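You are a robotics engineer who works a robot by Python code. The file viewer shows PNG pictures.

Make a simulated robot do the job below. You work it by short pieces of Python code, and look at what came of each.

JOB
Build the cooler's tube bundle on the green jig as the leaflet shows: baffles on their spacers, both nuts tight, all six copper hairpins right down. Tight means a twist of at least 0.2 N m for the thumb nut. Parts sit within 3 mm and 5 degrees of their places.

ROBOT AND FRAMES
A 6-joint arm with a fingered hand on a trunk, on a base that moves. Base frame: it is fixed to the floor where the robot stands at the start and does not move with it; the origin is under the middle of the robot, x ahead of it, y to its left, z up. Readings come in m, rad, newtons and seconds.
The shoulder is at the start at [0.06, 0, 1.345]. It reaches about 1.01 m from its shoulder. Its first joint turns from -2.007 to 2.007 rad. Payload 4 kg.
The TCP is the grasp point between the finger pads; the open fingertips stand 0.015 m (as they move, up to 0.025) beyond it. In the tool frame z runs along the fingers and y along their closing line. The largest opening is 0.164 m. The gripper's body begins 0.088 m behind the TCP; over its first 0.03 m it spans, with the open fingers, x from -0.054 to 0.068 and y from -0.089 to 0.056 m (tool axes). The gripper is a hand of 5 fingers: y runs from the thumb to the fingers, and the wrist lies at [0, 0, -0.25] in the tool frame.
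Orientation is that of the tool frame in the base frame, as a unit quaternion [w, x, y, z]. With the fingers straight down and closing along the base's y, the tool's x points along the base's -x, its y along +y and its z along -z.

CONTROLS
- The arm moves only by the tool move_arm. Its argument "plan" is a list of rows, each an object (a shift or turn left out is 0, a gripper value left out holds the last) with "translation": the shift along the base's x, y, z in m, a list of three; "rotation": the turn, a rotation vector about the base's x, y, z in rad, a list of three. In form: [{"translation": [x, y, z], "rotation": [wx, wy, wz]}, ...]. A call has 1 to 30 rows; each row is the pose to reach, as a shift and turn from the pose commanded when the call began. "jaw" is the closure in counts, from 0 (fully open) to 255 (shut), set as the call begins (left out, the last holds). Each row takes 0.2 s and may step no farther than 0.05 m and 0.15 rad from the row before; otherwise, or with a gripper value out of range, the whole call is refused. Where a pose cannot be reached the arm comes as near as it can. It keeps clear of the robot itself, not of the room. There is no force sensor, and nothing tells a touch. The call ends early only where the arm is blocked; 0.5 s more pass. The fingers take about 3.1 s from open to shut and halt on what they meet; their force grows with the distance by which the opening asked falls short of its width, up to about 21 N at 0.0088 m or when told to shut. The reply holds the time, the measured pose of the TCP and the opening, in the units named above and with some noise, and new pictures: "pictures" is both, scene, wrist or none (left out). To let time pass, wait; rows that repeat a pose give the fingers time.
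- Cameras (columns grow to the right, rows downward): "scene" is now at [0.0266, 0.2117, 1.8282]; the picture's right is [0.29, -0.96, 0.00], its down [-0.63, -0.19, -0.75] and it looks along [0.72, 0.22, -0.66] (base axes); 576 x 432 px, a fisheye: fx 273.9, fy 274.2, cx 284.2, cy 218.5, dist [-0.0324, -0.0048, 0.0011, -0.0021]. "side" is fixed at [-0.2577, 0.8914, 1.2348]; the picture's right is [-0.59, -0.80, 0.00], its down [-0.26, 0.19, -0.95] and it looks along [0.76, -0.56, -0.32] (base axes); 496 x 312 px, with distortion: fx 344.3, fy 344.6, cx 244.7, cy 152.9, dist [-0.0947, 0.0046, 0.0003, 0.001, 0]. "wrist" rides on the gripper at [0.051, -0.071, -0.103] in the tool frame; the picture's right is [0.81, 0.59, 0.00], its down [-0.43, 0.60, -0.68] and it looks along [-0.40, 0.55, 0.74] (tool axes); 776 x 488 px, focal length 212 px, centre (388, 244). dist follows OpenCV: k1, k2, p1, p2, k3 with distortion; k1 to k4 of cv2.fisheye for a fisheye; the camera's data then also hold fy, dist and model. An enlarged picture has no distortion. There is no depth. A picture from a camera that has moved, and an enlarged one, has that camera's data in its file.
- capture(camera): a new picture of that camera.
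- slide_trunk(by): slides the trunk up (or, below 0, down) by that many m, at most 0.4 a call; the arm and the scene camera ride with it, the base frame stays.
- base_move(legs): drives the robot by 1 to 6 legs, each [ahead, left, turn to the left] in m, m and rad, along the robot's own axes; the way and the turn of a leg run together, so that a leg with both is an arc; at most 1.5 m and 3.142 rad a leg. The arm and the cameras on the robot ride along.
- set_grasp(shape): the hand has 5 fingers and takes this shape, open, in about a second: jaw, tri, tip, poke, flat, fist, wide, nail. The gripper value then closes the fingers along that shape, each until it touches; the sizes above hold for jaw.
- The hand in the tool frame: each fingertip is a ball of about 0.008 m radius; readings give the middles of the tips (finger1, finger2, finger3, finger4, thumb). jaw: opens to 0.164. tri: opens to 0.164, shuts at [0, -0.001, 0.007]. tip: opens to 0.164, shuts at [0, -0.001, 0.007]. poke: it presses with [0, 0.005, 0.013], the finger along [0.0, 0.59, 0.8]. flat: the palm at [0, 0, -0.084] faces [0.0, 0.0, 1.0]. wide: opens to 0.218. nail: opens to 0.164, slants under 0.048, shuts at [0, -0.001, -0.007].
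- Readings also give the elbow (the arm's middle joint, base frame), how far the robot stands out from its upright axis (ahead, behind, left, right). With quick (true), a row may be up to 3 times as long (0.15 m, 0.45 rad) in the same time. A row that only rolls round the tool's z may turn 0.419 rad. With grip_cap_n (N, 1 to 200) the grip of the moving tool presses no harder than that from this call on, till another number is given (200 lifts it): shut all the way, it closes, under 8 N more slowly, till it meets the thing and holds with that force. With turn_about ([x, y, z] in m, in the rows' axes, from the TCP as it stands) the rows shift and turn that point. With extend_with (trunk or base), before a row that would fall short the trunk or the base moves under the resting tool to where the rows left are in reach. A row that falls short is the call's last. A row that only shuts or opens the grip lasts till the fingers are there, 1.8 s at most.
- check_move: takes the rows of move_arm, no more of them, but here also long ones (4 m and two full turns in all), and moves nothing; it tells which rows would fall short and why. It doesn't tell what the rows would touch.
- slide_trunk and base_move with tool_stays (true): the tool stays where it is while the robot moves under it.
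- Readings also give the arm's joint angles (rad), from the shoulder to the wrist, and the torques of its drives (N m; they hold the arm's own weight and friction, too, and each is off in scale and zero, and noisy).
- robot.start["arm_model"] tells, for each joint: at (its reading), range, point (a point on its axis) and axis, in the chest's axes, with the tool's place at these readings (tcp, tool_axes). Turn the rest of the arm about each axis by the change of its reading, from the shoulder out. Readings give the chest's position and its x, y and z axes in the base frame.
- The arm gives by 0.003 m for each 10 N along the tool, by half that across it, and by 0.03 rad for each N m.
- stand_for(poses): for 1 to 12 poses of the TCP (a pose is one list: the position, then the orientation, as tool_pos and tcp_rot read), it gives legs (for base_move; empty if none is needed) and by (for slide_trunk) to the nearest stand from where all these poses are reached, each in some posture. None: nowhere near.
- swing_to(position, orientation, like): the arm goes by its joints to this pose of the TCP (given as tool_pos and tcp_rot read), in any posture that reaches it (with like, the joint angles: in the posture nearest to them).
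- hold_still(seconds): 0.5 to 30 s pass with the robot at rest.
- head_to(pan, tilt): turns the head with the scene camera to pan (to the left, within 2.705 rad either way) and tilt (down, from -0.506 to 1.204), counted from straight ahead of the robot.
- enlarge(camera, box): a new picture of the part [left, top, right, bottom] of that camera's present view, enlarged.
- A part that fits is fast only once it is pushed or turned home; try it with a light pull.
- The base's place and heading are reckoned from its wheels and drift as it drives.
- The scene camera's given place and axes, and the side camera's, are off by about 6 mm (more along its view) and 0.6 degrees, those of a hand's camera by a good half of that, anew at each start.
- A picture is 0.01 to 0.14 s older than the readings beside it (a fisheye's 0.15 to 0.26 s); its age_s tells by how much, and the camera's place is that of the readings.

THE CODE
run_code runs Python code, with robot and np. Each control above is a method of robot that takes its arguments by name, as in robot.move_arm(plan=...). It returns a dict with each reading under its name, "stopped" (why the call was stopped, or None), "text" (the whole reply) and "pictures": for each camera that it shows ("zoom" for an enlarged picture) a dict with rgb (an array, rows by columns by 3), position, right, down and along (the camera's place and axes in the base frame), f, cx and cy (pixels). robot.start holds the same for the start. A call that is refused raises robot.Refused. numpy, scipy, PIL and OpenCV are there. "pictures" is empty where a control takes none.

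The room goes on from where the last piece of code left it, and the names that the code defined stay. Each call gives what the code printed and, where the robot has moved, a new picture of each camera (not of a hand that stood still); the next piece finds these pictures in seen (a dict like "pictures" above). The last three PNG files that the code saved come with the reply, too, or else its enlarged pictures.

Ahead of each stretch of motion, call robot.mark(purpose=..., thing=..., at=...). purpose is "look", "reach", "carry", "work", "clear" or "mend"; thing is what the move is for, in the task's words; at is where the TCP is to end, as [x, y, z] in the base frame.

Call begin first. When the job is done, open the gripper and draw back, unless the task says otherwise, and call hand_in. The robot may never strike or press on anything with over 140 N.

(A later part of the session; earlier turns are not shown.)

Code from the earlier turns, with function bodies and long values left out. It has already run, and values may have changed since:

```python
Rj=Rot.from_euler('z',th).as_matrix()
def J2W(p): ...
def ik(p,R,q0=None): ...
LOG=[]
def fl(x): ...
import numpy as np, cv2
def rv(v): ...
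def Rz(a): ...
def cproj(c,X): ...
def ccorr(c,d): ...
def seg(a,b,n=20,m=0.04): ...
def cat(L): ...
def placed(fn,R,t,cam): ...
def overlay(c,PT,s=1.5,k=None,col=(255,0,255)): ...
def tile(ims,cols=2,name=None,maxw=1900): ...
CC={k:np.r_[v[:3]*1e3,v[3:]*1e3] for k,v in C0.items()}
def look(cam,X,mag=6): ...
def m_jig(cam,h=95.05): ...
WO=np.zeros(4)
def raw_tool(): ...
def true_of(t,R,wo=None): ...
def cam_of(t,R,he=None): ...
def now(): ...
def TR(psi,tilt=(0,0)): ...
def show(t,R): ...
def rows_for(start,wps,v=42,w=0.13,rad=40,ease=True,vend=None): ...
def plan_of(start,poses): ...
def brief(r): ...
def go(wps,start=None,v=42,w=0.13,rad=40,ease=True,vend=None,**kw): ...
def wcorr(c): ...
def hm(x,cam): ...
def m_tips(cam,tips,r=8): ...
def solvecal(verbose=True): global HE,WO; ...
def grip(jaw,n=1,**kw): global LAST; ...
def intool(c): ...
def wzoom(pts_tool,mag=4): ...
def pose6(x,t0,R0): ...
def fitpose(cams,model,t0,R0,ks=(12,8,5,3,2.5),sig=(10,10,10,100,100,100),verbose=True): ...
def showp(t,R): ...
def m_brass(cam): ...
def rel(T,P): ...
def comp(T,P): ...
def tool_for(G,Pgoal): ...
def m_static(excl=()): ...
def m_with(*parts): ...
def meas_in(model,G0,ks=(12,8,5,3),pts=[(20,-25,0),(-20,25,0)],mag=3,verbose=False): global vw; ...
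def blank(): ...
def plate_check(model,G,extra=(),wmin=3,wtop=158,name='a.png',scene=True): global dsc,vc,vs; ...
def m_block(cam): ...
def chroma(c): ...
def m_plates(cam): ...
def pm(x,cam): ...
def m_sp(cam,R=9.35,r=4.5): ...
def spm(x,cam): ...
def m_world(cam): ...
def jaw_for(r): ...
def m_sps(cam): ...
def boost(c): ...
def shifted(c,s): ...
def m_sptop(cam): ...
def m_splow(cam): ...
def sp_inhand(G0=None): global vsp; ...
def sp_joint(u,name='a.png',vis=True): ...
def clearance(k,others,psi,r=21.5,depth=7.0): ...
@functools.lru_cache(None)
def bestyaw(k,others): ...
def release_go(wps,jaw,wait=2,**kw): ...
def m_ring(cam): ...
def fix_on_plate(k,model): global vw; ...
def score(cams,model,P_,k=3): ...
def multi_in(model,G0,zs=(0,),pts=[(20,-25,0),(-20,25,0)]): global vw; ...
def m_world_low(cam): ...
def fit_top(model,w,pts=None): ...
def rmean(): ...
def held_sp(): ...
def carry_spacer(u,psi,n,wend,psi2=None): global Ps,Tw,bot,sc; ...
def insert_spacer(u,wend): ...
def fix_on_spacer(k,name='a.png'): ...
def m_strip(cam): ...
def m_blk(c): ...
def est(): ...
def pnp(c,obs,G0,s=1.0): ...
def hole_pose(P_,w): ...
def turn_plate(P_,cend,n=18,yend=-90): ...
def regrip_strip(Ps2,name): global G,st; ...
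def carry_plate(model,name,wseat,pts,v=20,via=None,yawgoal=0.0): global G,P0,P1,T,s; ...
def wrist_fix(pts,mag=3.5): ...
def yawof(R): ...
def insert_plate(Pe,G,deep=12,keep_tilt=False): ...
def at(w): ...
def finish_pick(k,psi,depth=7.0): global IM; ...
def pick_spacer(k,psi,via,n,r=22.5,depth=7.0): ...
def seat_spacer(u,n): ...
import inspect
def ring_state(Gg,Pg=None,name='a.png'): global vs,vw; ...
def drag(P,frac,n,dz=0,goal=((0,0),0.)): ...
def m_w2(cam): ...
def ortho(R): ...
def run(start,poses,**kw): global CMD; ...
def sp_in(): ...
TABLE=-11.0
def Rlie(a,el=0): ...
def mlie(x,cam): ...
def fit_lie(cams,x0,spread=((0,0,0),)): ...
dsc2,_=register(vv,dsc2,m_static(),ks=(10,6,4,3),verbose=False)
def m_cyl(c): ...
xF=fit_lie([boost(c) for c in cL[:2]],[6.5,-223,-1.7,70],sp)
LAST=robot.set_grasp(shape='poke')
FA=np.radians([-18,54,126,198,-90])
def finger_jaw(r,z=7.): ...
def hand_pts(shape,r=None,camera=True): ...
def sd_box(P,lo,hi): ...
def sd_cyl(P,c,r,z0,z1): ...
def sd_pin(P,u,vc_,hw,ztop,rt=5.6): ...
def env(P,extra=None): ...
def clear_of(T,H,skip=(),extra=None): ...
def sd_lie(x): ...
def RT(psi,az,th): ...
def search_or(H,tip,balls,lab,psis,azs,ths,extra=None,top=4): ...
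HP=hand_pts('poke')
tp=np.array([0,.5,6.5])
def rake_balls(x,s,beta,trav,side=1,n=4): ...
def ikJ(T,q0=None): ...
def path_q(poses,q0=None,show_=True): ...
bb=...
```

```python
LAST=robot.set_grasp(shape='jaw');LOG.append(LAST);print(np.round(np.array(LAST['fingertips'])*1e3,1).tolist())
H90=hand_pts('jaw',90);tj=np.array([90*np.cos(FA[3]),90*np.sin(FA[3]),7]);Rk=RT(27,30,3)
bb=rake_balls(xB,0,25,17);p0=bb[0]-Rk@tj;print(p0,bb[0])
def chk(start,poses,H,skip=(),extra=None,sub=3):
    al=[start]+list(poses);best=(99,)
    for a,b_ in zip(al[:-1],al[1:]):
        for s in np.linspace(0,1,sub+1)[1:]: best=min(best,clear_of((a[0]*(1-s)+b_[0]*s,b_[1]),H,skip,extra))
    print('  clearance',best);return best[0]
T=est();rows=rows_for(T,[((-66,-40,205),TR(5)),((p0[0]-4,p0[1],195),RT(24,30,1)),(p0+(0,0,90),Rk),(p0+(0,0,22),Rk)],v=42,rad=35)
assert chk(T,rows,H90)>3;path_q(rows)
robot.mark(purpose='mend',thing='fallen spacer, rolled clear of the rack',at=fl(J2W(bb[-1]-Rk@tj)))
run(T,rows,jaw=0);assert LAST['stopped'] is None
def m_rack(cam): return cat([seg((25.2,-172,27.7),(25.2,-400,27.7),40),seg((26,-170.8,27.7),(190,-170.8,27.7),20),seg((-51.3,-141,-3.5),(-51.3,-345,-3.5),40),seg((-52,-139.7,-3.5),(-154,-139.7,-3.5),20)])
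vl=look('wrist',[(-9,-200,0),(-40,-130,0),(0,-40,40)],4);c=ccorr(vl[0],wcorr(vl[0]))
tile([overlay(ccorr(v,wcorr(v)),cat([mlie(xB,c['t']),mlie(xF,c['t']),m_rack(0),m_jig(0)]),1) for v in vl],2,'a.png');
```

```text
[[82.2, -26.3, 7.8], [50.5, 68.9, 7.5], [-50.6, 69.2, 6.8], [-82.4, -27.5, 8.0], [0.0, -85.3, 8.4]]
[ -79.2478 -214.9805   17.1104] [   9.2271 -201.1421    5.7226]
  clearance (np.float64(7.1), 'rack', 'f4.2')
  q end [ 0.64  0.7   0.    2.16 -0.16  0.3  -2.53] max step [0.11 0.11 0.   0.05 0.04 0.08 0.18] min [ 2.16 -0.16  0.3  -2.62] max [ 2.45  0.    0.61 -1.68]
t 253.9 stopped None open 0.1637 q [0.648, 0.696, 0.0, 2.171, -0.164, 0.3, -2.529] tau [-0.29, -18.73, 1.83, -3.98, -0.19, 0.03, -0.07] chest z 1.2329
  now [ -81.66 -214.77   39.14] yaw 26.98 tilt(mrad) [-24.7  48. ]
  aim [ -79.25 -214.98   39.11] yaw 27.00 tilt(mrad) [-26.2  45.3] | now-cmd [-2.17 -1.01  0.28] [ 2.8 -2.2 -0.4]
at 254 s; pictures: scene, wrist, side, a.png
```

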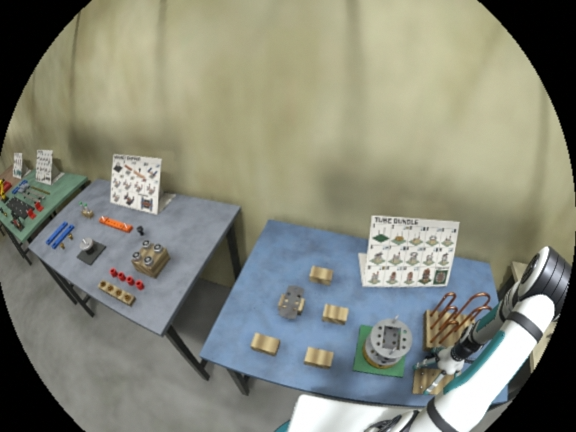

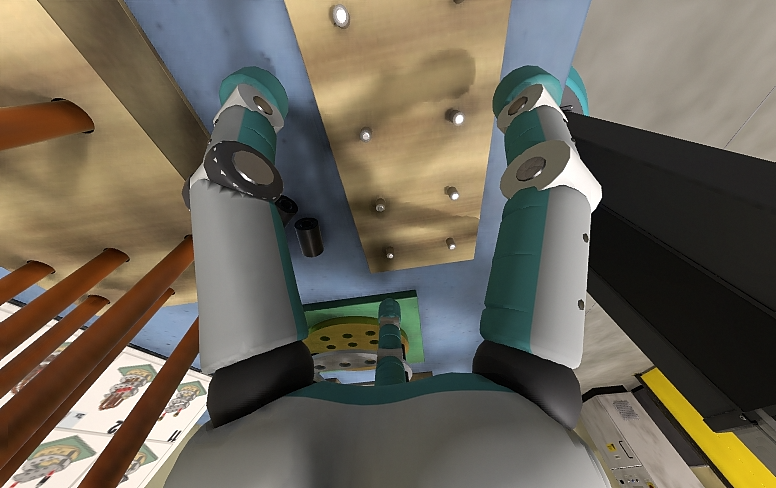

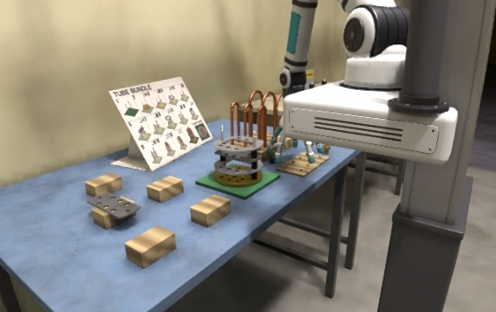

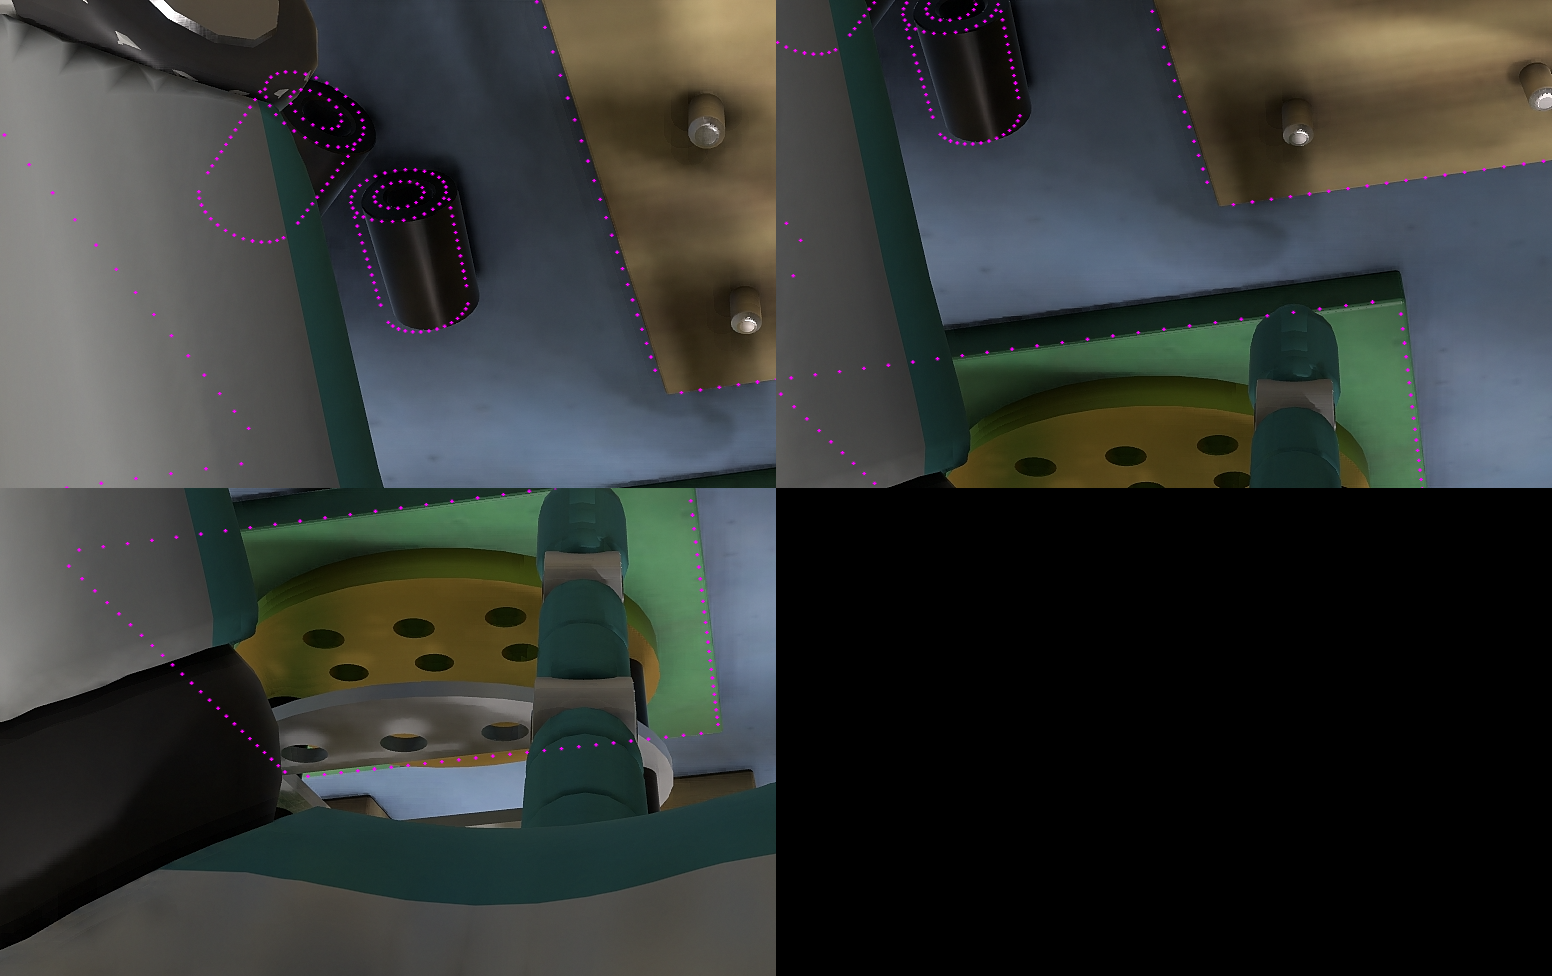

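```python
T=est();pe=bb[-1]-Rk@tj
go([(p0+(0.8,0,0),Rk),(pe,Rk)],start=T,v=5.5,rad=2)
assert LAST['stopped'] is None
def table_views(pt,mw=4):
    vl=look('wrist',[pt],mw)[0];T=est();cw=dict(vl,**cam_of(*T))
    return [cw,ccorr(look('side',[pt],8)[0],CC['side']),ccorr(look('scene',[pt],10)[0],dsc2)]
def show_views(cL,mf,pt,name='a.png',k=3):
    ims=[]
    for c,s_ in zip(cL,(1.2,2.2,1.6)):
        a=overlay(c,mf(c['t']),s_,k=k);p=cproj(c,np.array(pt,float))*s_;x_,y_=int(max(0,p[0]-300)),int(max(0,p[1]-240));ims.append(a[y_:y_+480,x_:x_+600])
    tile(ims,3,name)
cL=table_views((-27,-194,0))
sp=[(a,0,c) for a in(-12,-8,-4,0,4) for c in(-12,0,12)]
xB=fit_lie([boost(cL[0])],[-26,-193.7,-1.8,136],sp)
show_views(cL,lambda t:cat([mlie(xB,t),mlie(xF,t),m_rack(0)]),xB[:3])
```

```text
t 257.2 stopped None open 0.1637 q [0.663, 0.747, 0.0, 2.197, -0.222, 0.222, -2.485] tau [0.12, -19.56, 1.47, -2.47, -0.29, 0.0, -0.06] chest z 1.2328
  now [ -98.88 -210.42   15.84] yaw 26.93 tilt(mrad) [-24.8  47.1]
  aim [ -98.33 -210.97   17.11] yaw 27.00 tilt(mrad) [-26.2  45.3] | now-cmd [ 0.49 -1.14 -0.7 ] [ 2.7 -3.2 -1.3]
 lying fit score 42 centre [ -24.31 -193.62   -2.09] axis deg 77.0 sd [0.13 0.19 0.22 0.25]
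at 257 s; pictures: scene, wrist, side, a.png
```

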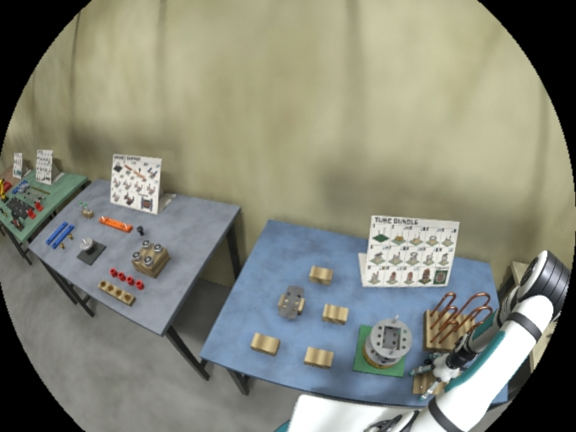

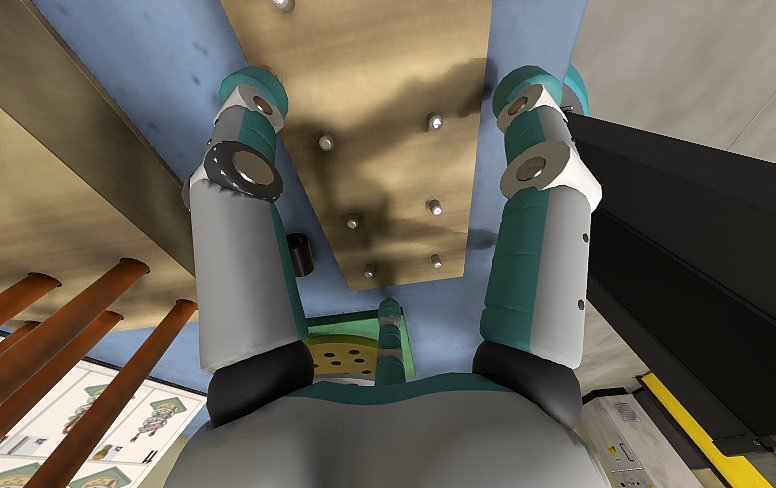

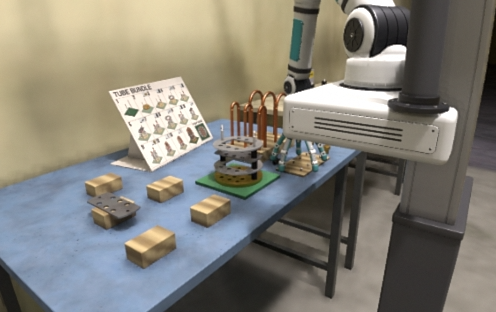

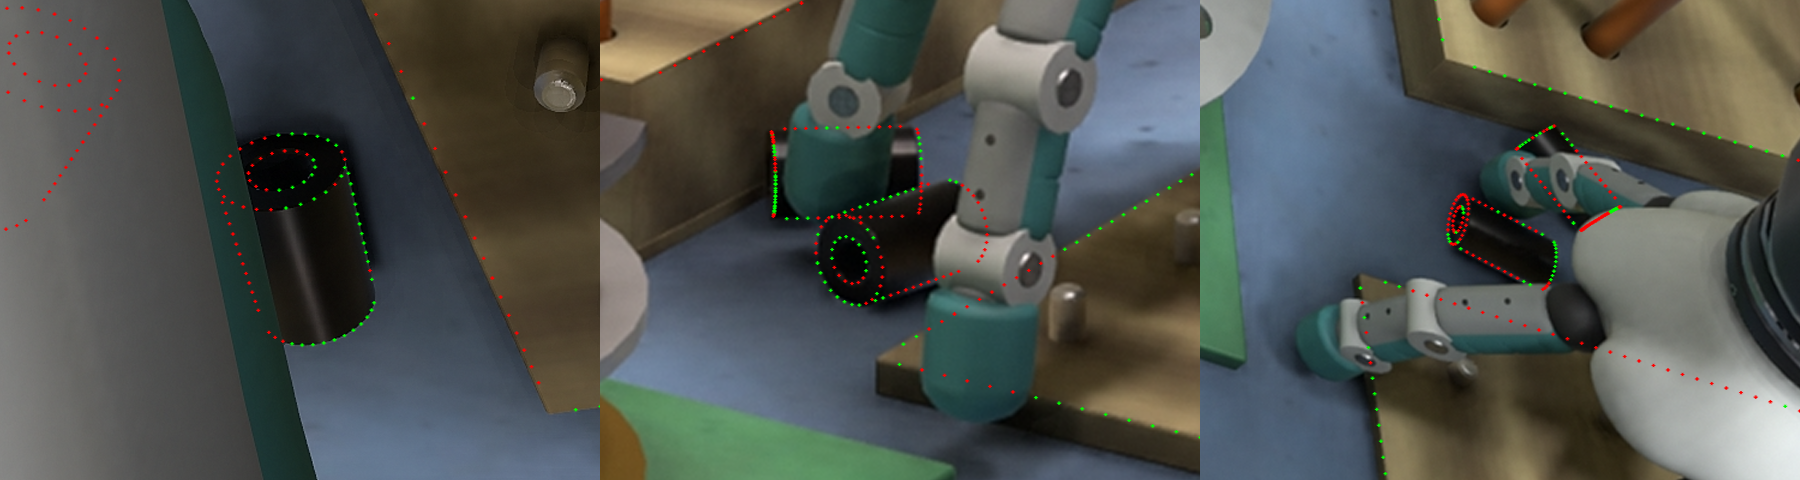

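```python
xB=fit_lie([boost(c) for c in cL],xB,[(a,b,0) for a in(-1,0,1) for b in (-1,0,1)])
def pivot_plan(x,dirn,fi,r,th0=18,th1=7,side=0,slack=6.,dh=0.6):
    """dirn: +1 pushes along the fitted axis, -1 against it; fi: pushing finger"""
    a=x[3]*1e-2+(0 if dirn>0 else np.pi);e=np.array([np.cos(a),np.sin(a),0]);A=np.array([x[0],x[1],TABLE])+15*e
    back=np.degrees(a)+180;psi=(back-(180-np.degrees(FA[fi]))+180)%360-180
    tj=np.array([r*np.cos(FA[fi]),r*np.sin(FA[fi]),6.8]);L=36.5;Rr=9.25
    def pose(xx,hh,th):
        R=rv(np.radians(side)*e)@RT(psi,back,th);return A+xx*e+(0,0,hh)-R@tj,R
    hover=pose(-L-5,Rr+24,th0);low=pose(-L-5,Rr+dh,th0);ins=[pose(-L-2.5,Rr+dh,th0),pose(-L,Rr+dh,th0),pose(-L+2,Rr+dh,th0)]
    arc=[]
    for f in np.radians([3,8,14,21,28,35,42,49,56,63,70,77,84,90]):
        k=f/(np.pi/2);arc.append(pose(-L*np.cos(f)+Rr*np.sin(f)+2+slack*min(1,k*1.5),L*np.sin(f)+Rr*np.cos(f)+dh*(1-k)+0.7*k+1.6*max(0,k-.8)/.2,th0+(th1-th0)*k))
    up=pose(Rr+2+slack,L+14,th1)
    return dict(psi=psi,hover=hover,low=low,ins=ins,arc=arc,up=up,tj=tj,end=A+(Rr+2+slack)*e,e=e)
for r in (24,26,28):
  for side in (0,4):
    pv=pivot_plan(xB,-1,2,r,side=side);H=hand_pts('jaw',r);print(r,side,round(pv['psi'],1),np.round(pv['end'],1))
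    chk(pv['hover'],[pv['low']]+pv['ins']+pv['arc']+[pv['up']],H,[('f3.2','table')],{'F':sd_lie(xF)})
pv=pivot_plan(xB,-1,2,25);Q=path_q([pv['hover'],pv['low']]+pv['ins']+pv['arc']+[pv['up']]);print(np.round(Q[1],2))
blank()
```

```text
lying fit score 137 centre [ -24.51 -193.91   -1.91] axis deg 77.2 sd [0.03 0.04 0.04 0.22]
24 0 23.2 [ -31.7 -225.4  -11. ]
  clearance (np.float64(-9.3), 'rack', 'f4.1')
24 4 23.2 [ -31.7 -225.4  -11. ]
  clearance (np.float64(-6.0), 'rack', 'f4.1')
26 0 23.2 [ -31.7 -225.4  -11. ]
  clearance (np.float64(-9.7), 'rack', 'f4.1')
26 4 23.2 [ -31.7 -225.4  -11. ]
  clearance (np.float64(-6.2), 'rack', 'f4.1')
28 0 23.2 [ -31.7 -225.4  -11. ]
  clearance (np.float64(-9.0), 'rack', 'f4.1')
28 4 23.2 [ -31.7 -225.4  -11. ]
  clearance (np.float64(-6.2), 'rack', 'f4.1')
  q end [ 0.61  0.72  0.    2.06 -0.35  0.34 -2.25] max step [0.3  0.07 0.   0.07 0.75 0.16 1.07] min [ 2.05 -1.06  0.22 -2.48] max [ 2.2  -0.22  0.38 -1.32]
[ 0.37  0.75 -0.    2.12 -0.97  0.38 -1.41]
at 257 s; pictures: z.png
```

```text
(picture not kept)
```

```python
def best_clear(pv,H,lab,extra):
    return min(clear_of(T_,H,[(lab,'table')],extra) for T_ in [pv['low'],pv['ins'][1]]+pv['arc'][::2]+[pv['arc'][-1]])
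nn=np.array([-np.sin(xB[3]*1e-2),np.cos(xB[3]*1e-2),0,0])
for d in (0,5,9):
    x=xB+d*nn
    for dirn,fi in ((-1,2),(1,4)):
        res=[]
        for r in (24,27):
            H=hand_pts('jaw',r)
            for th0 in (12,16,20):
                for side in (0,4,8,12):
                    pv=pivot_plan(x,dirn,fi,r,th0=th0,side=-side*dirn);res.append((best_clear(pv,H,f'f{fi+1}.2',{'F':sd_lie(xF)}),r,th0,side))
        res.sort(key=lambda o:-o[0][0]);print(d,dirn,np.round(pv['end'],1),res[:3])
blank()
```

```text
0 -1 [ -31.7 -225.4  -11. ] [((np.float64(-2.3), 'rack', 'f4.1'), 24, 16, 8), ((np.float64(-2.6), 'board', 'f2.2'), 24, 12, 8), ((np.float64(-2.6), 'rack', 'f4.1'), 24, 20, 8)]
0 1 [ -17.3 -162.5  -11. ] [((np.float64(-1.1), 'F', 'f4.2'), 24, 20, 0), ((np.float64(-1.4), 'F', 'f4.2'), 24, 16, 0), ((np.float64(-1.5), 'board', 'f1.2'), 27, 20, 4)]
5 -1 [ -36.5 -224.2  -11. ] [((np.float64(-2.0), 'rack', 'f4.1'), 24, 20, 4), ((np.float64(-2.8), 'rack', 'f4.1'), 27, 16, 4), ((np.float64(-3.0), 'board', 'f2.2'), 24, 16, 4)]
5 1 [ -22.2 -161.4  -11. ] [((np.float64(0.3), 'board', 'f1.2'), 27, 20, 0), ((np.float64(-0.4), 'board', 'f1.2'), 24, 20, 0), ((np.float64(-0.9), 'board', 'f1.2'), 27, 16, 0)]
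9 -1 [ -40.4 -223.4  -11. ] [((np.float64(-1.5), 'board', 'f2.2'), 27, 20, 4), ((np.float64(-2.0), 'board', 'f2.2'), 24, 20, 4), ((np.float64(-2.5), 'rack', 'f4.1'), 24, 16, 0)]
9 1 [ -26.1 -160.5  -11. ] [((np.float64(0.3), 'board', 'f1.2'), 27, 20, 0), ((np.float64(-0.4), 'board', 'f1.2'), 24, 20, 0), ((np.float64(-0.9), 'board', 'f1.2'), 27, 16, 0)]
at 257 s; pictures: z.png
```

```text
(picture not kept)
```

```python
T=est();xB=xB+4*nn;pv=pivot_plan(xB,1,4,27,th0=23,th1=8);print(pv['psi'],pv['hover'][0])
wps=[(T[0]+4.2*nn[:3],T[1]),(T[0]+4.2*nn[:3]+(1,0,8),T[1])]
rows=[(T[0]+2*nn[:3],T[1]),(T[0]+4.2*nn[:3],T[1]),(T[0]+4.2*nn[:3]+(0.5,0,3),T[1]),(T[0]+4.2*nn[:3]+(2,0,14),T[1]),(T[0]+4.2*nn[:3]+(3,0,32),T[1])]
run(T,rows);assert LAST['stopped'] is None
T=est();robot.mark(purpose='mend',thing='fallen spacer, tipped upright',at=fl(J2W(pv['arc'][-1][0])))
rows=rows_for(T,[((-90,-205,70),RT(20,0,2)),((-55,-195,66),RT(-5,257,14)),pv['hover']],v=9,w=0.09,rad=10);print(len(rows))
best=99
for i,P_ in enumerate(rows):
    for lag in (0,2): best=min(best,clear_of(P_,hand_pts('jaw',max(27,90-5.3*max(0,i-lag))),(),{'F':sd_lie(xF),'B':sd_lie(xB)})[0])
print(best);assert best>3;path_q(rows)
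run(T,rows,jaw=jaw_for(27));assert LAST['stopped'] is None;print(np.round(np.array(LAST['fingertips'])*1e3,1).tolist())
cL=table_views(xB[:3])
xB=fit_lie([boost(c) for c in cL],xB,[(a,b,0) for a in(-3,-1.5,0,1.5) for b in (-1,0,1)])
show_views(cL,lambda t:cat([mlie(xB,t),mlie(xF,t),m_rack(0)]),xB[:3])
```

```text
-12.829337731170199 [ -29.3609 -197.218    39.0592]
t 258.5 stopped None open 0.1637 q [0.661, 0.649, 0.0, 2.234, -0.176, 0.281, -2.531] tau [-0.28, -17.81, 1.65, -3.68, -0.16, 0.14, -0.09] chest z 1.2328
  now [ -97.5  -209.08   48.42] yaw 26.81 tilt(mrad) [-28.7  44.9]
  aim [ -99.44 -210.07   49.1 ] yaw 27.00 tilt(mrad) [-26.2  45.3] | now-cmd [ 2.96 -0.73 -0.12] [-1.3 -5.4 -3.1]
15
10.4
  q end [ 0.76  0.83  0.    1.93  0.57  0.67 -2.61] max step [0.01 0.04 0.   0.04 0.1  0.04 0.03] min [ 1.93 -0.18  0.28 -2.61] max [ 2.23  0.57  0.67 -2.52]
t 261.9 stopped None open 0.0381 q [0.764, 0.829, 0.0, 1.941, 0.572, 0.663, -2.616] tau [-0.55, -21.78, 1.77, -4.16, -0.03, 0.4, -0.07] chest z 1.2329
  now [ -30.84 -195.54   38.83] yaw -12.86 tilt(mrad) [389.1 -89.7]
  aim [ -29.36 -197.22   39.06] yaw -12.83 tilt(mrad) [391.4 -89.1] | now-cmd [-0.46 -0.04  0.33] [-4.3 -4.7 -2.6]
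[[25.5, -8.2, 5.5], [14.8, 21.6, 6.1], [-15.3, 21.4, 7.0], [-25.1, -8.0, 6.1], [0.1, -26.7, 7.3]]
 lying fit score 132 centre [ -27.5  -193.19   -2.34] axis deg 77.5 sd [0.03 0.04 0.04 0.23]
at 262 s; pictures: scene, wrist, side, a.png
```

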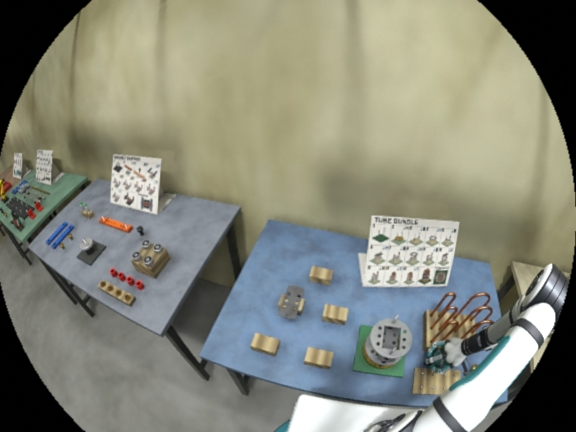

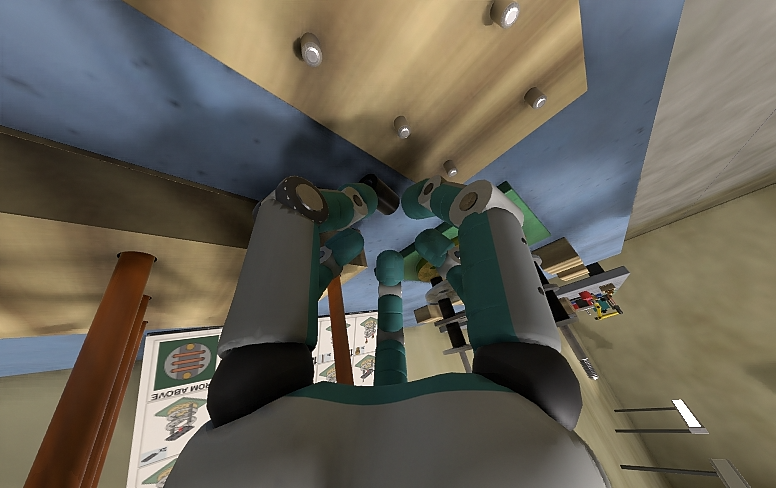

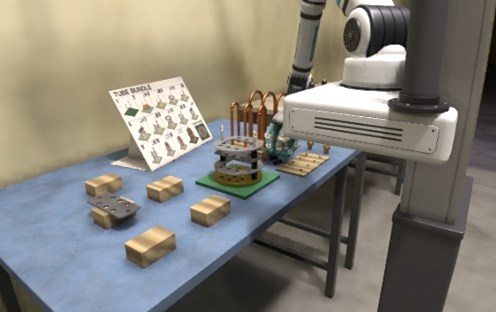

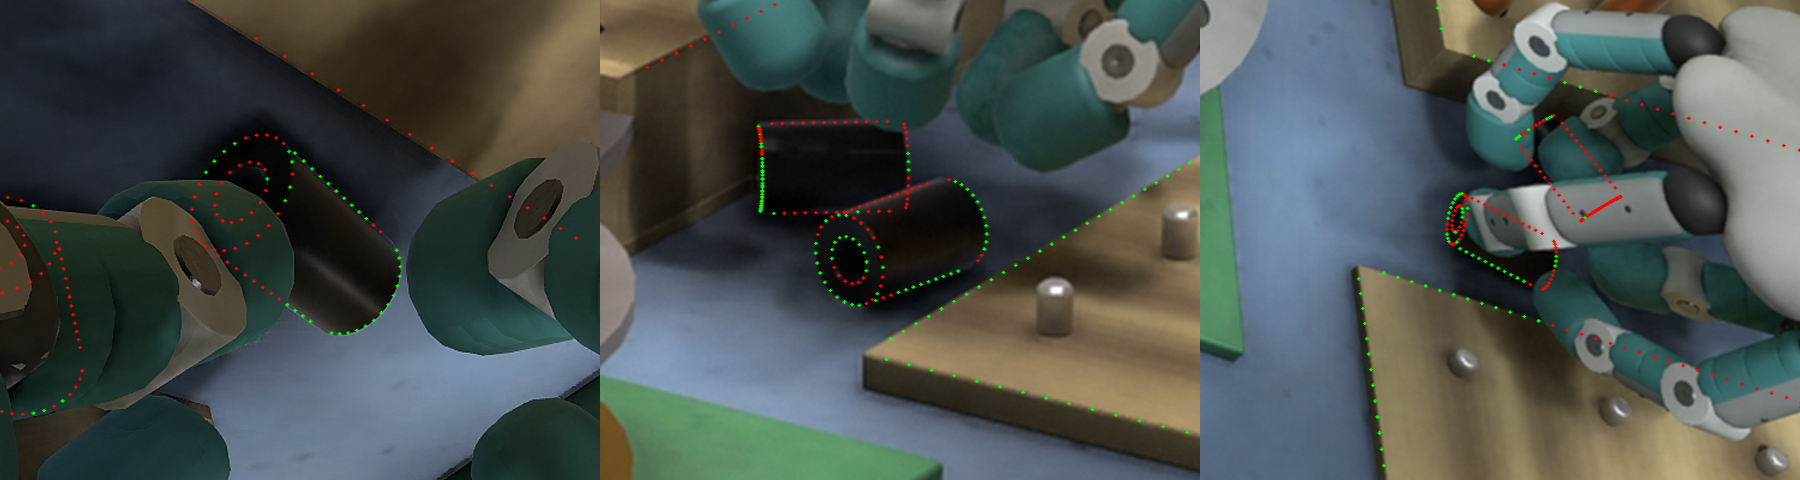

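```python
pv=pivot_plan(xB,1,4,26.7,th0=23,th1=8,dh=0.4);T=est();lo=pv['low']
rows=[(lo[0]+(0,0,z),lo[1]) for z in (17,8,2.5,0)]+pv['ins']
run(T,rows);assert LAST['stopped'] is None;print(np.round(np.array(LAST['fingertips'])*1e3,1).tolist())
cL=table_views(xB[:3]);xB2=fit_lie([boost(c) for c in cL],xB+np.r_[2*pv['e'],0],[(0,b,0) for b in (-2,-1,0,1,2)])
print('moved along',(xB2-xB)[:3]@pv['e'])
show_views(cL,lambda t:cat([mlie(xB2,t)]),xB[:3])
```

```text
t 263.6 stopped None open 0.0381 q [0.75, 0.89, 0.0, 1.915, 0.599, 0.641, -2.641] tau [0.32, -21.9, 1.75, -3.06, -0.04, 0.48, -0.07] chest z 1.2328
  now [ -28.42 -189.91   15.66] yaw -12.48 tilt(mrad) [393.8 -83.8]
  aim [ -26.97 -190.83   15.34] yaw -12.55 tilt(mrad) [391.8 -87.2] | now-cmd [-0.47 -0.63  0.86] [-0.1 -1.3 -0.2]
[[25.5, -8.2, 5.5], [14.8, 21.6, 6.1], [-15.3, 21.4, 7.0], [-26.2, -7.9, 5.7], [0.1, -26.7, 7.3]]
 lying fit score 102 centre [ -27.24 -191.68   -2.65] axis deg 76.9 sd [0.04 0.06 0.04 0.2 ]
moved along 1.5343767654739948
at 264 s; pictures: scene, wrist, side, a.png
```

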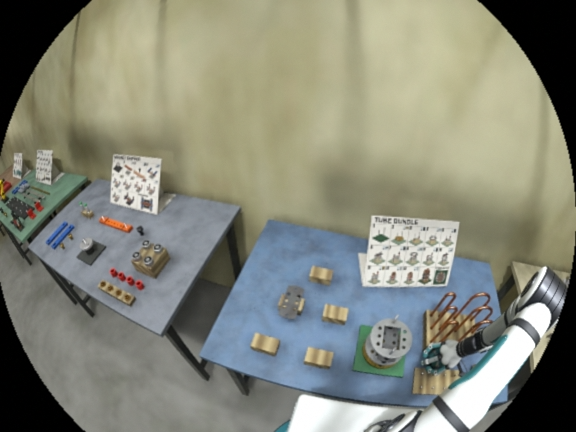

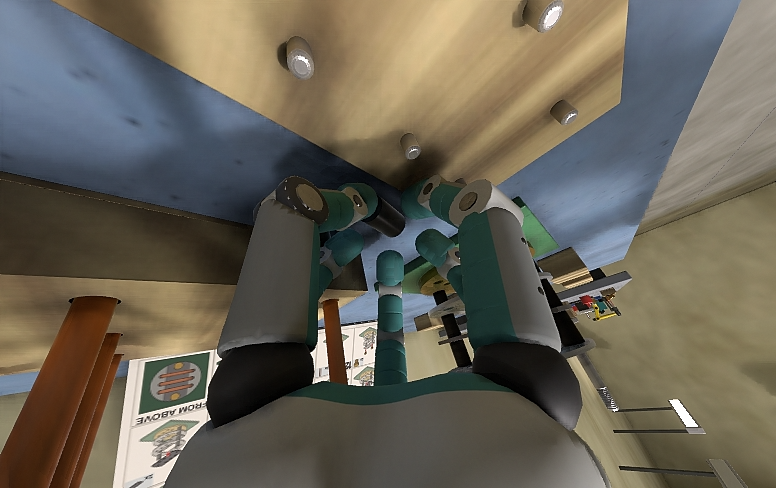

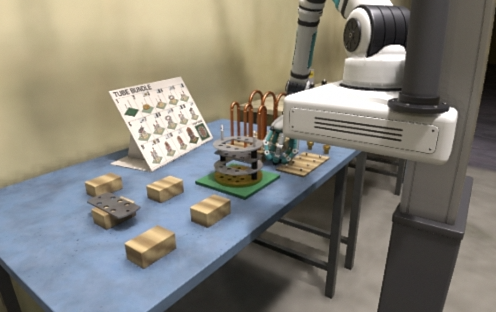

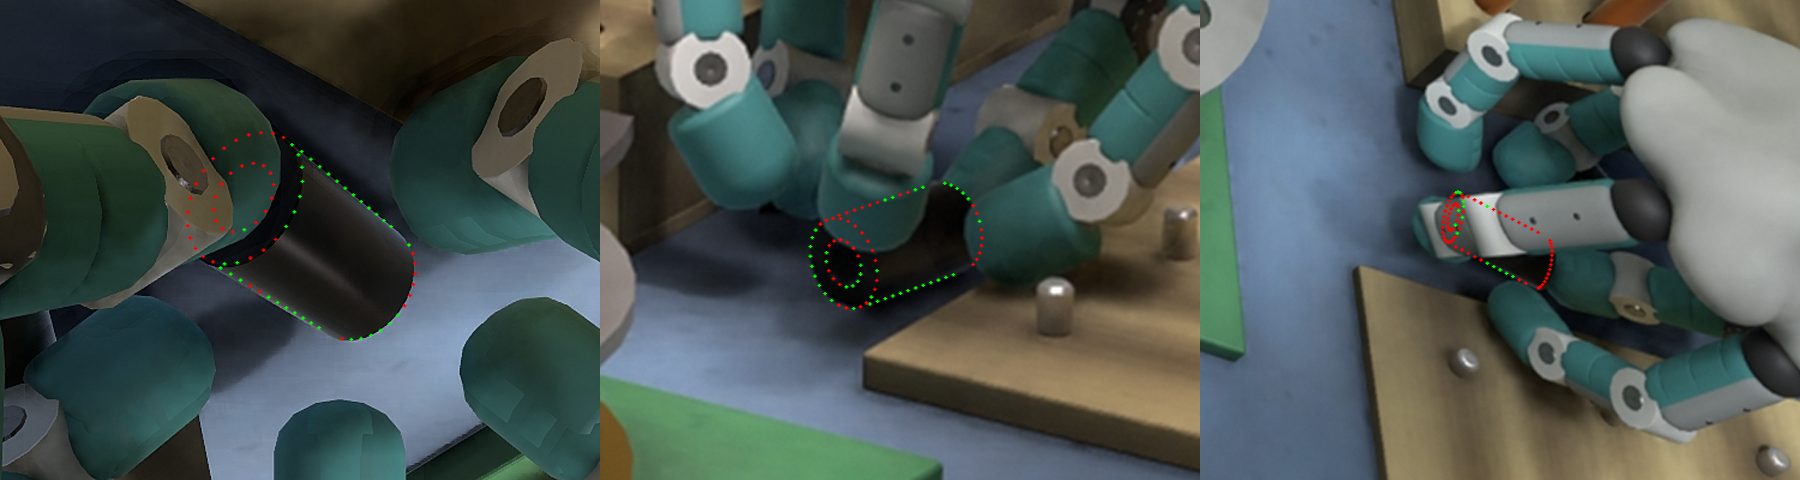

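```python
T=est();up=pv['up'];last=pv['arc'][-1]
run(T,pv['arc']+[((last[0]*2+up[0])/3,up[1]),up]);assert LAST['stopped'] is None
cL=table_views(pv['end']+(0,0,15))
show_views(cL,lambda t:placed(m_sp,np.eye(3),pv['end']+(0,0,30),t),pv['end']+(0,0,15),k=None)
```

```text
t 267.5 stopped None open 0.0382 q [0.511, 0.698, 0.0, 2.124, 0.382, 0.386, -2.22] tau [-0.58, -19.16, 1.85, -4.05, -0.23, 0.25, -0.06] chest z 1.2328
  now [ -16.78 -135.9    48.55] yaw -12.66 tilt(mrad) [143.  -31.8]
  aim [ -14.96 -136.83   49.95] yaw -12.55 tilt(mrad) [136.3 -30.3] | now-cmd [-0.87 -0.6  -0.86] [ 4.7 -5.8 -2.7]
at 267 s; pictures: scene, wrist, side, a.png
```

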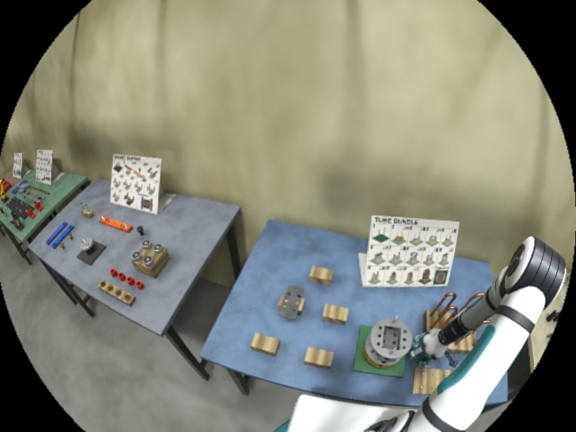

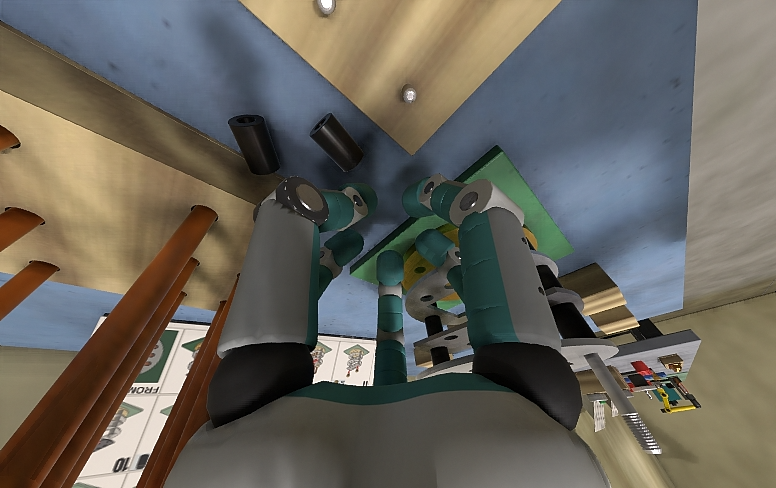

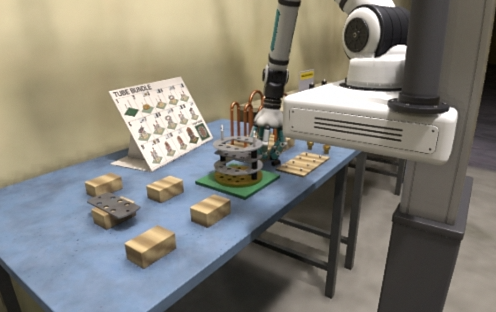

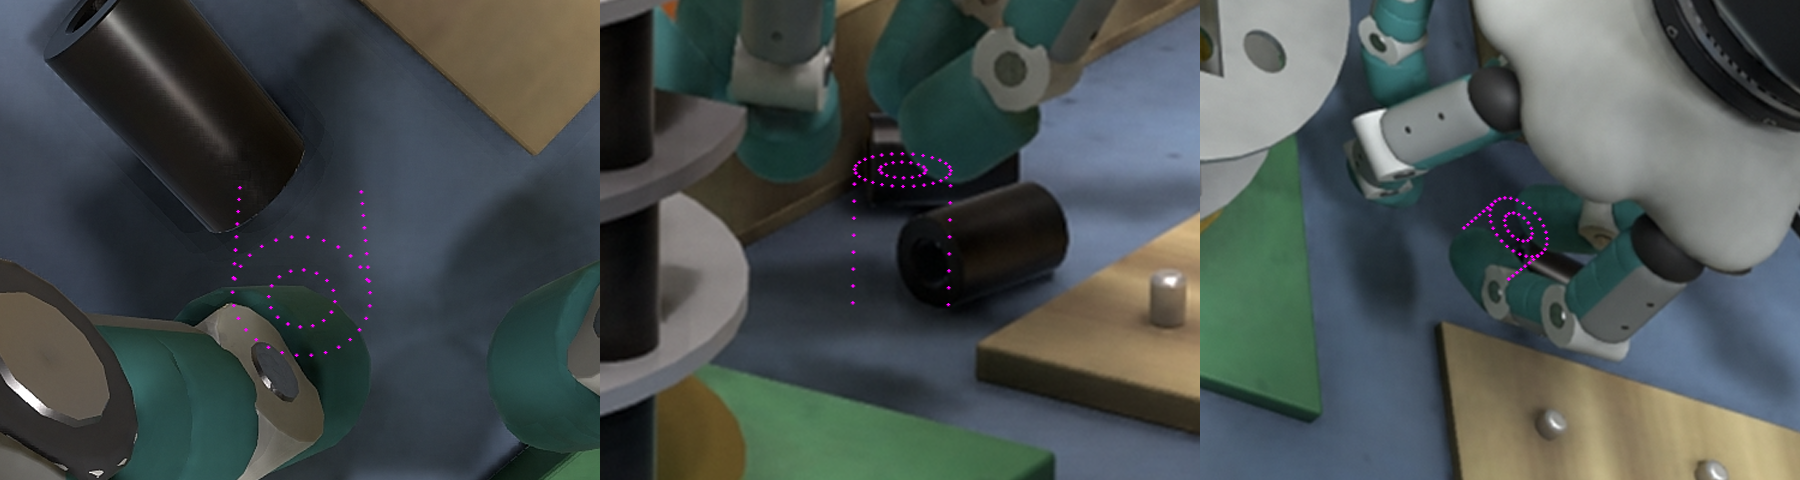

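```python
cL=table_views(xB2[:3],3)
xB3=fit_lie([boost(c) for c in cL[:2]],xB2+np.r_[5*pv['e'],0],[(a,b,0) for b in (-4,-2,0,2,4) for a in (-1.5,0,1.5)])
print('moved along',(xB3-xB2)[:3]@pv['e'],'across',(xB3-xB2)[:3]@np.array([-pv['e'][1],pv['e'][0],0]))
cF=table_views(xF[:3],3);xF=fit_lie([boost(c) for c in cF[:1]],xF,[(a,b,0) for b in (-1,0,1) for a in (-1,0,1)])
z=look('wrist',[xB3[:3]-15*pv['e']],8)[0];z2=look('wrist',[xF[:3]+(-12,-9,0)],8)[0]
show_views(cL,lambda t:cat([mlie(xB3,t),mlie(xF,t)]),xB3[:3])
tile([boost(z)['rgb'],boost(z2)['rgb']],2,'b.png');
```

```text
lying fit score 119 centre [ -24.35 -184.85   -2.39] axis deg 77.2 sd [0.04 0.02 0.06 0.17]
moved along 7.295044764131294 across -1.3423102890967549
 lying fit score 62 centre [   8.86 -223.57   -1.31] axis deg 38.6 sd [0.1  0.03 0.15 0.26]
at 267 s; pictures: a.png, b.png
```

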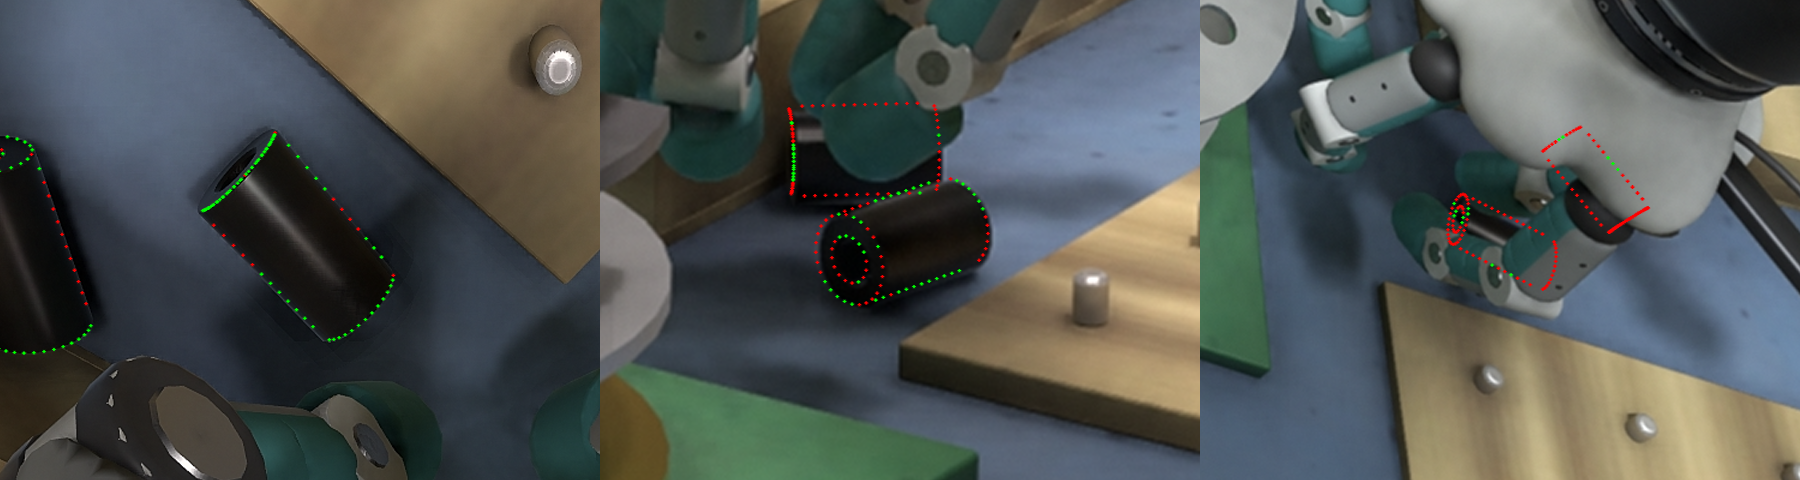

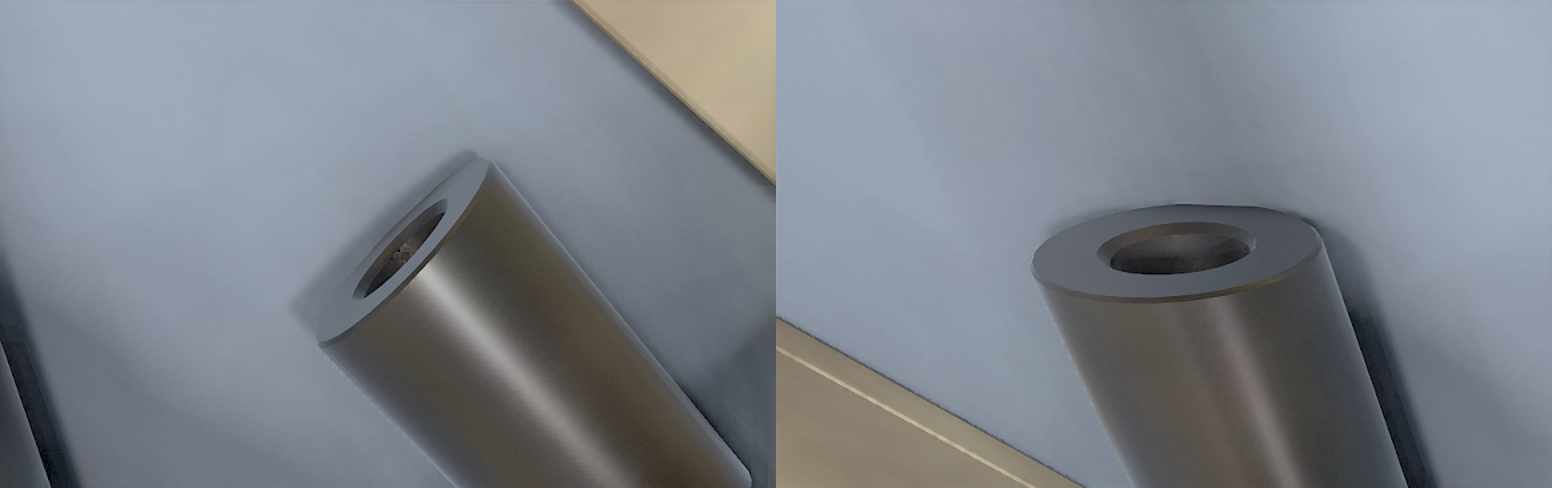

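```python
def pivot2(x,dirn,fi,r=22.,pre=8.,back=8.,side=0,th0=20,slack=6.):
    a=x[3]*1e-2+(0 if dirn>0 else np.pi);e=np.array([np.cos(a),np.sin(a),0]);A=np.array([x[0],x[1],TABLE])+15*e
    bk=np.degrees(a)+180;psi=(bk-(180-np.degrees(FA[fi]))+180)%360-180
    tj=np.array([r*np.cos(FA[fi]),r*np.sin(FA[fi]),6.6]);L=36.3;Rr=9.25;D=1.809*r
    def pose(xx,hh,th):
        R=rv(np.radians(side)*e)@RT(psi,bk,th);return A+xx*e+(0,0,hh)-R@tj,R
    h0=Rr+0.2;g0=np.degrees(np.arcsin(8/D))
    hover=pose(-L-5,Rr+22,th0);low=pose(-L-5,h0,th0)
    ins=[pose(-L-2,h0,th0),pose(-L+1,h0,th0)]+[pose(-L+1+(pre-1)*min(1,k*1.3),h0,th0+(g0-th0)*k) for k in(.25,.5,.75,.9,1)]
    p1=[]
    for f in (2,6,12,18,24,30,36,42):
        dl=np.interp(f,[0,15,30,42],[8,8.4,9.2,10.6]);th=f-np.degrees(np.arcsin(dl/D));k=f/42;F=np.radians(f)
        p1.append(pose(-L*np.cos(F)+Rr*np.sin(F)+pre-back*k,L*np.sin(F)+Rr*np.cos(F)+0.2-1.0*np.sin(F),-th))
    thm=th;p2=[]
    for f in (47,52,57,62,68,75,82,90):
        k=(f-42)/48;F=np.radians(f)
        p2.append(pose(-L*np.cos(F)+Rr*np.sin(F)+pre-back+slack*min(1,k*1.8),L*np.sin(F)+Rr*np.cos(F)-0.5+1.1*min(1,k*2)+1.8*max(0,k-.7)/.3,-(thm+(6-thm)*k)))
    xe=Rr+pre-back+slack
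    return dict(psi=psi,hover=hover,low=low,ins=ins,p1=p1,p2=p2,up=[pose(xe,L+6,-5),pose(xe,L+14,-3)],end=A+xe*e,e=e)
xB=xB3.copy();H=hand_pts('jaw',22)
for pre,back in ((4,4),(8,8),(8,14),(12,18)):
  for side in (0,3):
    pv=pivot2(xB,1,4,pre=pre,back=back,side=side);ex={'F':sd_lie(xF)};sk=[('f5.2','table')]
    print(pre,back,side,np.round(pv['end'],1),[min(clear_of(T_,H,sk,ex) for T_ in pv[k]) for k in ('ins','p1','p2')])
pv=pivot2(xB,1,4);Q=path_q([pv['hover'],pv['low']]+pv['ins']+pv['p1']+pv['p2']+pv['up']);print(np.round(Q[:,4:],2).T)
blank()
```

```text
4 4 0 [ -17.6 -155.4  -11. ] [(np.float64(-1.0), 'rack', 'f4.1'), (np.float64(-5.3), 'stack', 'palm'), (np.float64(-3.6), 'stack', 'palm')]
4 4 3 [ -17.6 -155.4  -11. ] [(np.float64(-3.3), 'rack', 'f4.1'), (np.float64(-5.0), 'stack', 'palm'), (np.float64(-3.4), 'stack', 'palm')]
8 8 0 [ -17.6 -155.4  -11. ] [(np.float64(-1.8), 'rack', 'f4.1'), (np.float64(-5.3), 'stack', 'palm'), (np.float64(-3.6), 'stack', 'palm')]
8 8 3 [ -17.6 -155.4  -11. ] [(np.float64(-4.2), 'rack', 'f4.1'), (np.float64(-5.0), 'stack', 'palm'), (np.float64(-3.4), 'stack', 'palm')]
8 14 0 [ -19.  -161.2  -11. ] [(np.float64(-1.8), 'rack', 'f4.1'), (np.float64(-1.4), 'rack', 'f4.1'), (np.float64(2.0), 'stack', 'palm')]
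8 14 3 [ -19.  -161.2  -11. ] [(np.float64(-4.2), 'rack', 'f4.1'), (np.float64(-4.0), 'rack', 'f4.1'), (np.float64(0.9), 'rack', 'f4.1')]
12 18 0 [ -19.  -161.2  -11. ] [(np.float64(-2.6), 'rack', 'f4.1'), (np.float64(-2.1), 'rack', 'f4.1'), (np.float64(2.0), 'stack', 'palm')]
12 18 3 [ -19.  -161.2  -11. ] [(np.float64(-5.0), 'rack', 'f4.1'), (np.float64(-4.7), 'rack', 'f4.1'), (np.float64(0.9), 'rack', 'f4.1')]
  q end [ 0.39  0.69 -0.    2.15 -0.18  0.3  -1.56] max step [0.22 0.13 0.   0.17 0.39 0.22 0.44] min [ 1.93 -1.2   0.25 -2.6 ] max [ 2.15  0.59  0.61 -0.43]
[[ 0.38  0.55  0.57  0.58  0.59  0.57  0.54  0.51  0.49  0.47  0.42  0.3   0.   -0.39 -0.75 -0.99 -1.12 -1.2  -1.15 -1.1  -1.04 -0.97 -0.88 -0.75 -0.59 -0.38
  -0.31 -0.18]
 [ 0.39  0.61  0.58  0.58  0.58  0.54  0.49  0.45  0.43  0.42  0.39  0.33  0.27  0.25  0.28  0.35  0.42  0.5   0.47  0.44  0.41  0.38  0.35  0.32  0.3   0.28
   0.28  0.3 ]
 [-2.22 -2.57 -2.6  -2.6  -2.6  -2.56 -2.52 -2.48 -2.44 -2.42 -2.36 -2.2  -1.87 -1.43 -1.02 -0.73 -0.55 -0.43 -0.48 -0.54 -0.61 -0.69 -0.79 -0.93 -1.11 -1.33
  -1.41 -1.56]]
at 267 s; pictures: z.png
```

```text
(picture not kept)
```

```python
pv=pivot2(xB,1,4,pre=4,back=13,side=-0.5);T=est();lo=pv['low'];hv=pv['hover']
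rows=rows_for(T,[(hv[0]+(0,4,6),hv[1]),(lo[0]+(0,0,6),lo[1])],v=16,w=0.1,rad=8,vend=[.7,.45])+[(lo[0]+(0,0,1.5),lo[1]),lo]+pv['ins'];print(len(rows))
assert chk(T,rows[:-8],H,[('f5.2','table')],{'F':sd_lie(xF),'B':sd_lie(xB)})>-0.5
run(T,rows,jaw=jaw_for(22.1));assert LAST['stopped'] is None;print(np.round(np.array(LAST['fingertips'])*1e3,1).tolist())
cL=table_views(xB[:3]+4*pv['e'],3);xB2=fit_lie([boost(c) for c in cL[:1]],xB+np.r_[3*pv['e'],0],[(0,b,0) for b in (-2,-1,0,1,2)])
print('moved along',(xB2-xB)[:3]@pv['e'])
show_views(cL,lambda t:cat([mlie(xB2,t)]),xB[:3])
```

```text
16
  clearance (np.float64(0.8), 'board', 'f1.2')
t 271.1 stopped None open 0.028 q [0.641, 0.834, 0.0, 2.016, 0.487, 0.412, -2.447] tau [-0.16, -19.42, 1.58, -2.29, -0.36, 0.51, -0.02] chest z 1.2329
  now [ -24.27 -180.91    9.96] yaw -12.73 tilt(mrad) [196.8 -52.7]
  aim [ -23.79 -181.98    9.34] yaw -12.78 tilt(mrad) [195.4 -53.3] | now-cmd [ 0.27 -0.33  1.07] [-0.8 -4.1 -0.1]
[[19.5, -6.5, 5.9], [13.0, 18.2, 6.8], [-13.0, 17.4, 6.2], [-21.0, -7.3, 5.9], [0.0, -22.1, 6.9]]
 lying fit score 40 centre [ -23.15 -180.92   -2.91] axis deg 77.3 sd [0.18 0.19 0.24 0.31]
moved along 4.102153317370183
at 271 s; pictures: scene, wrist, side, a.png
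```

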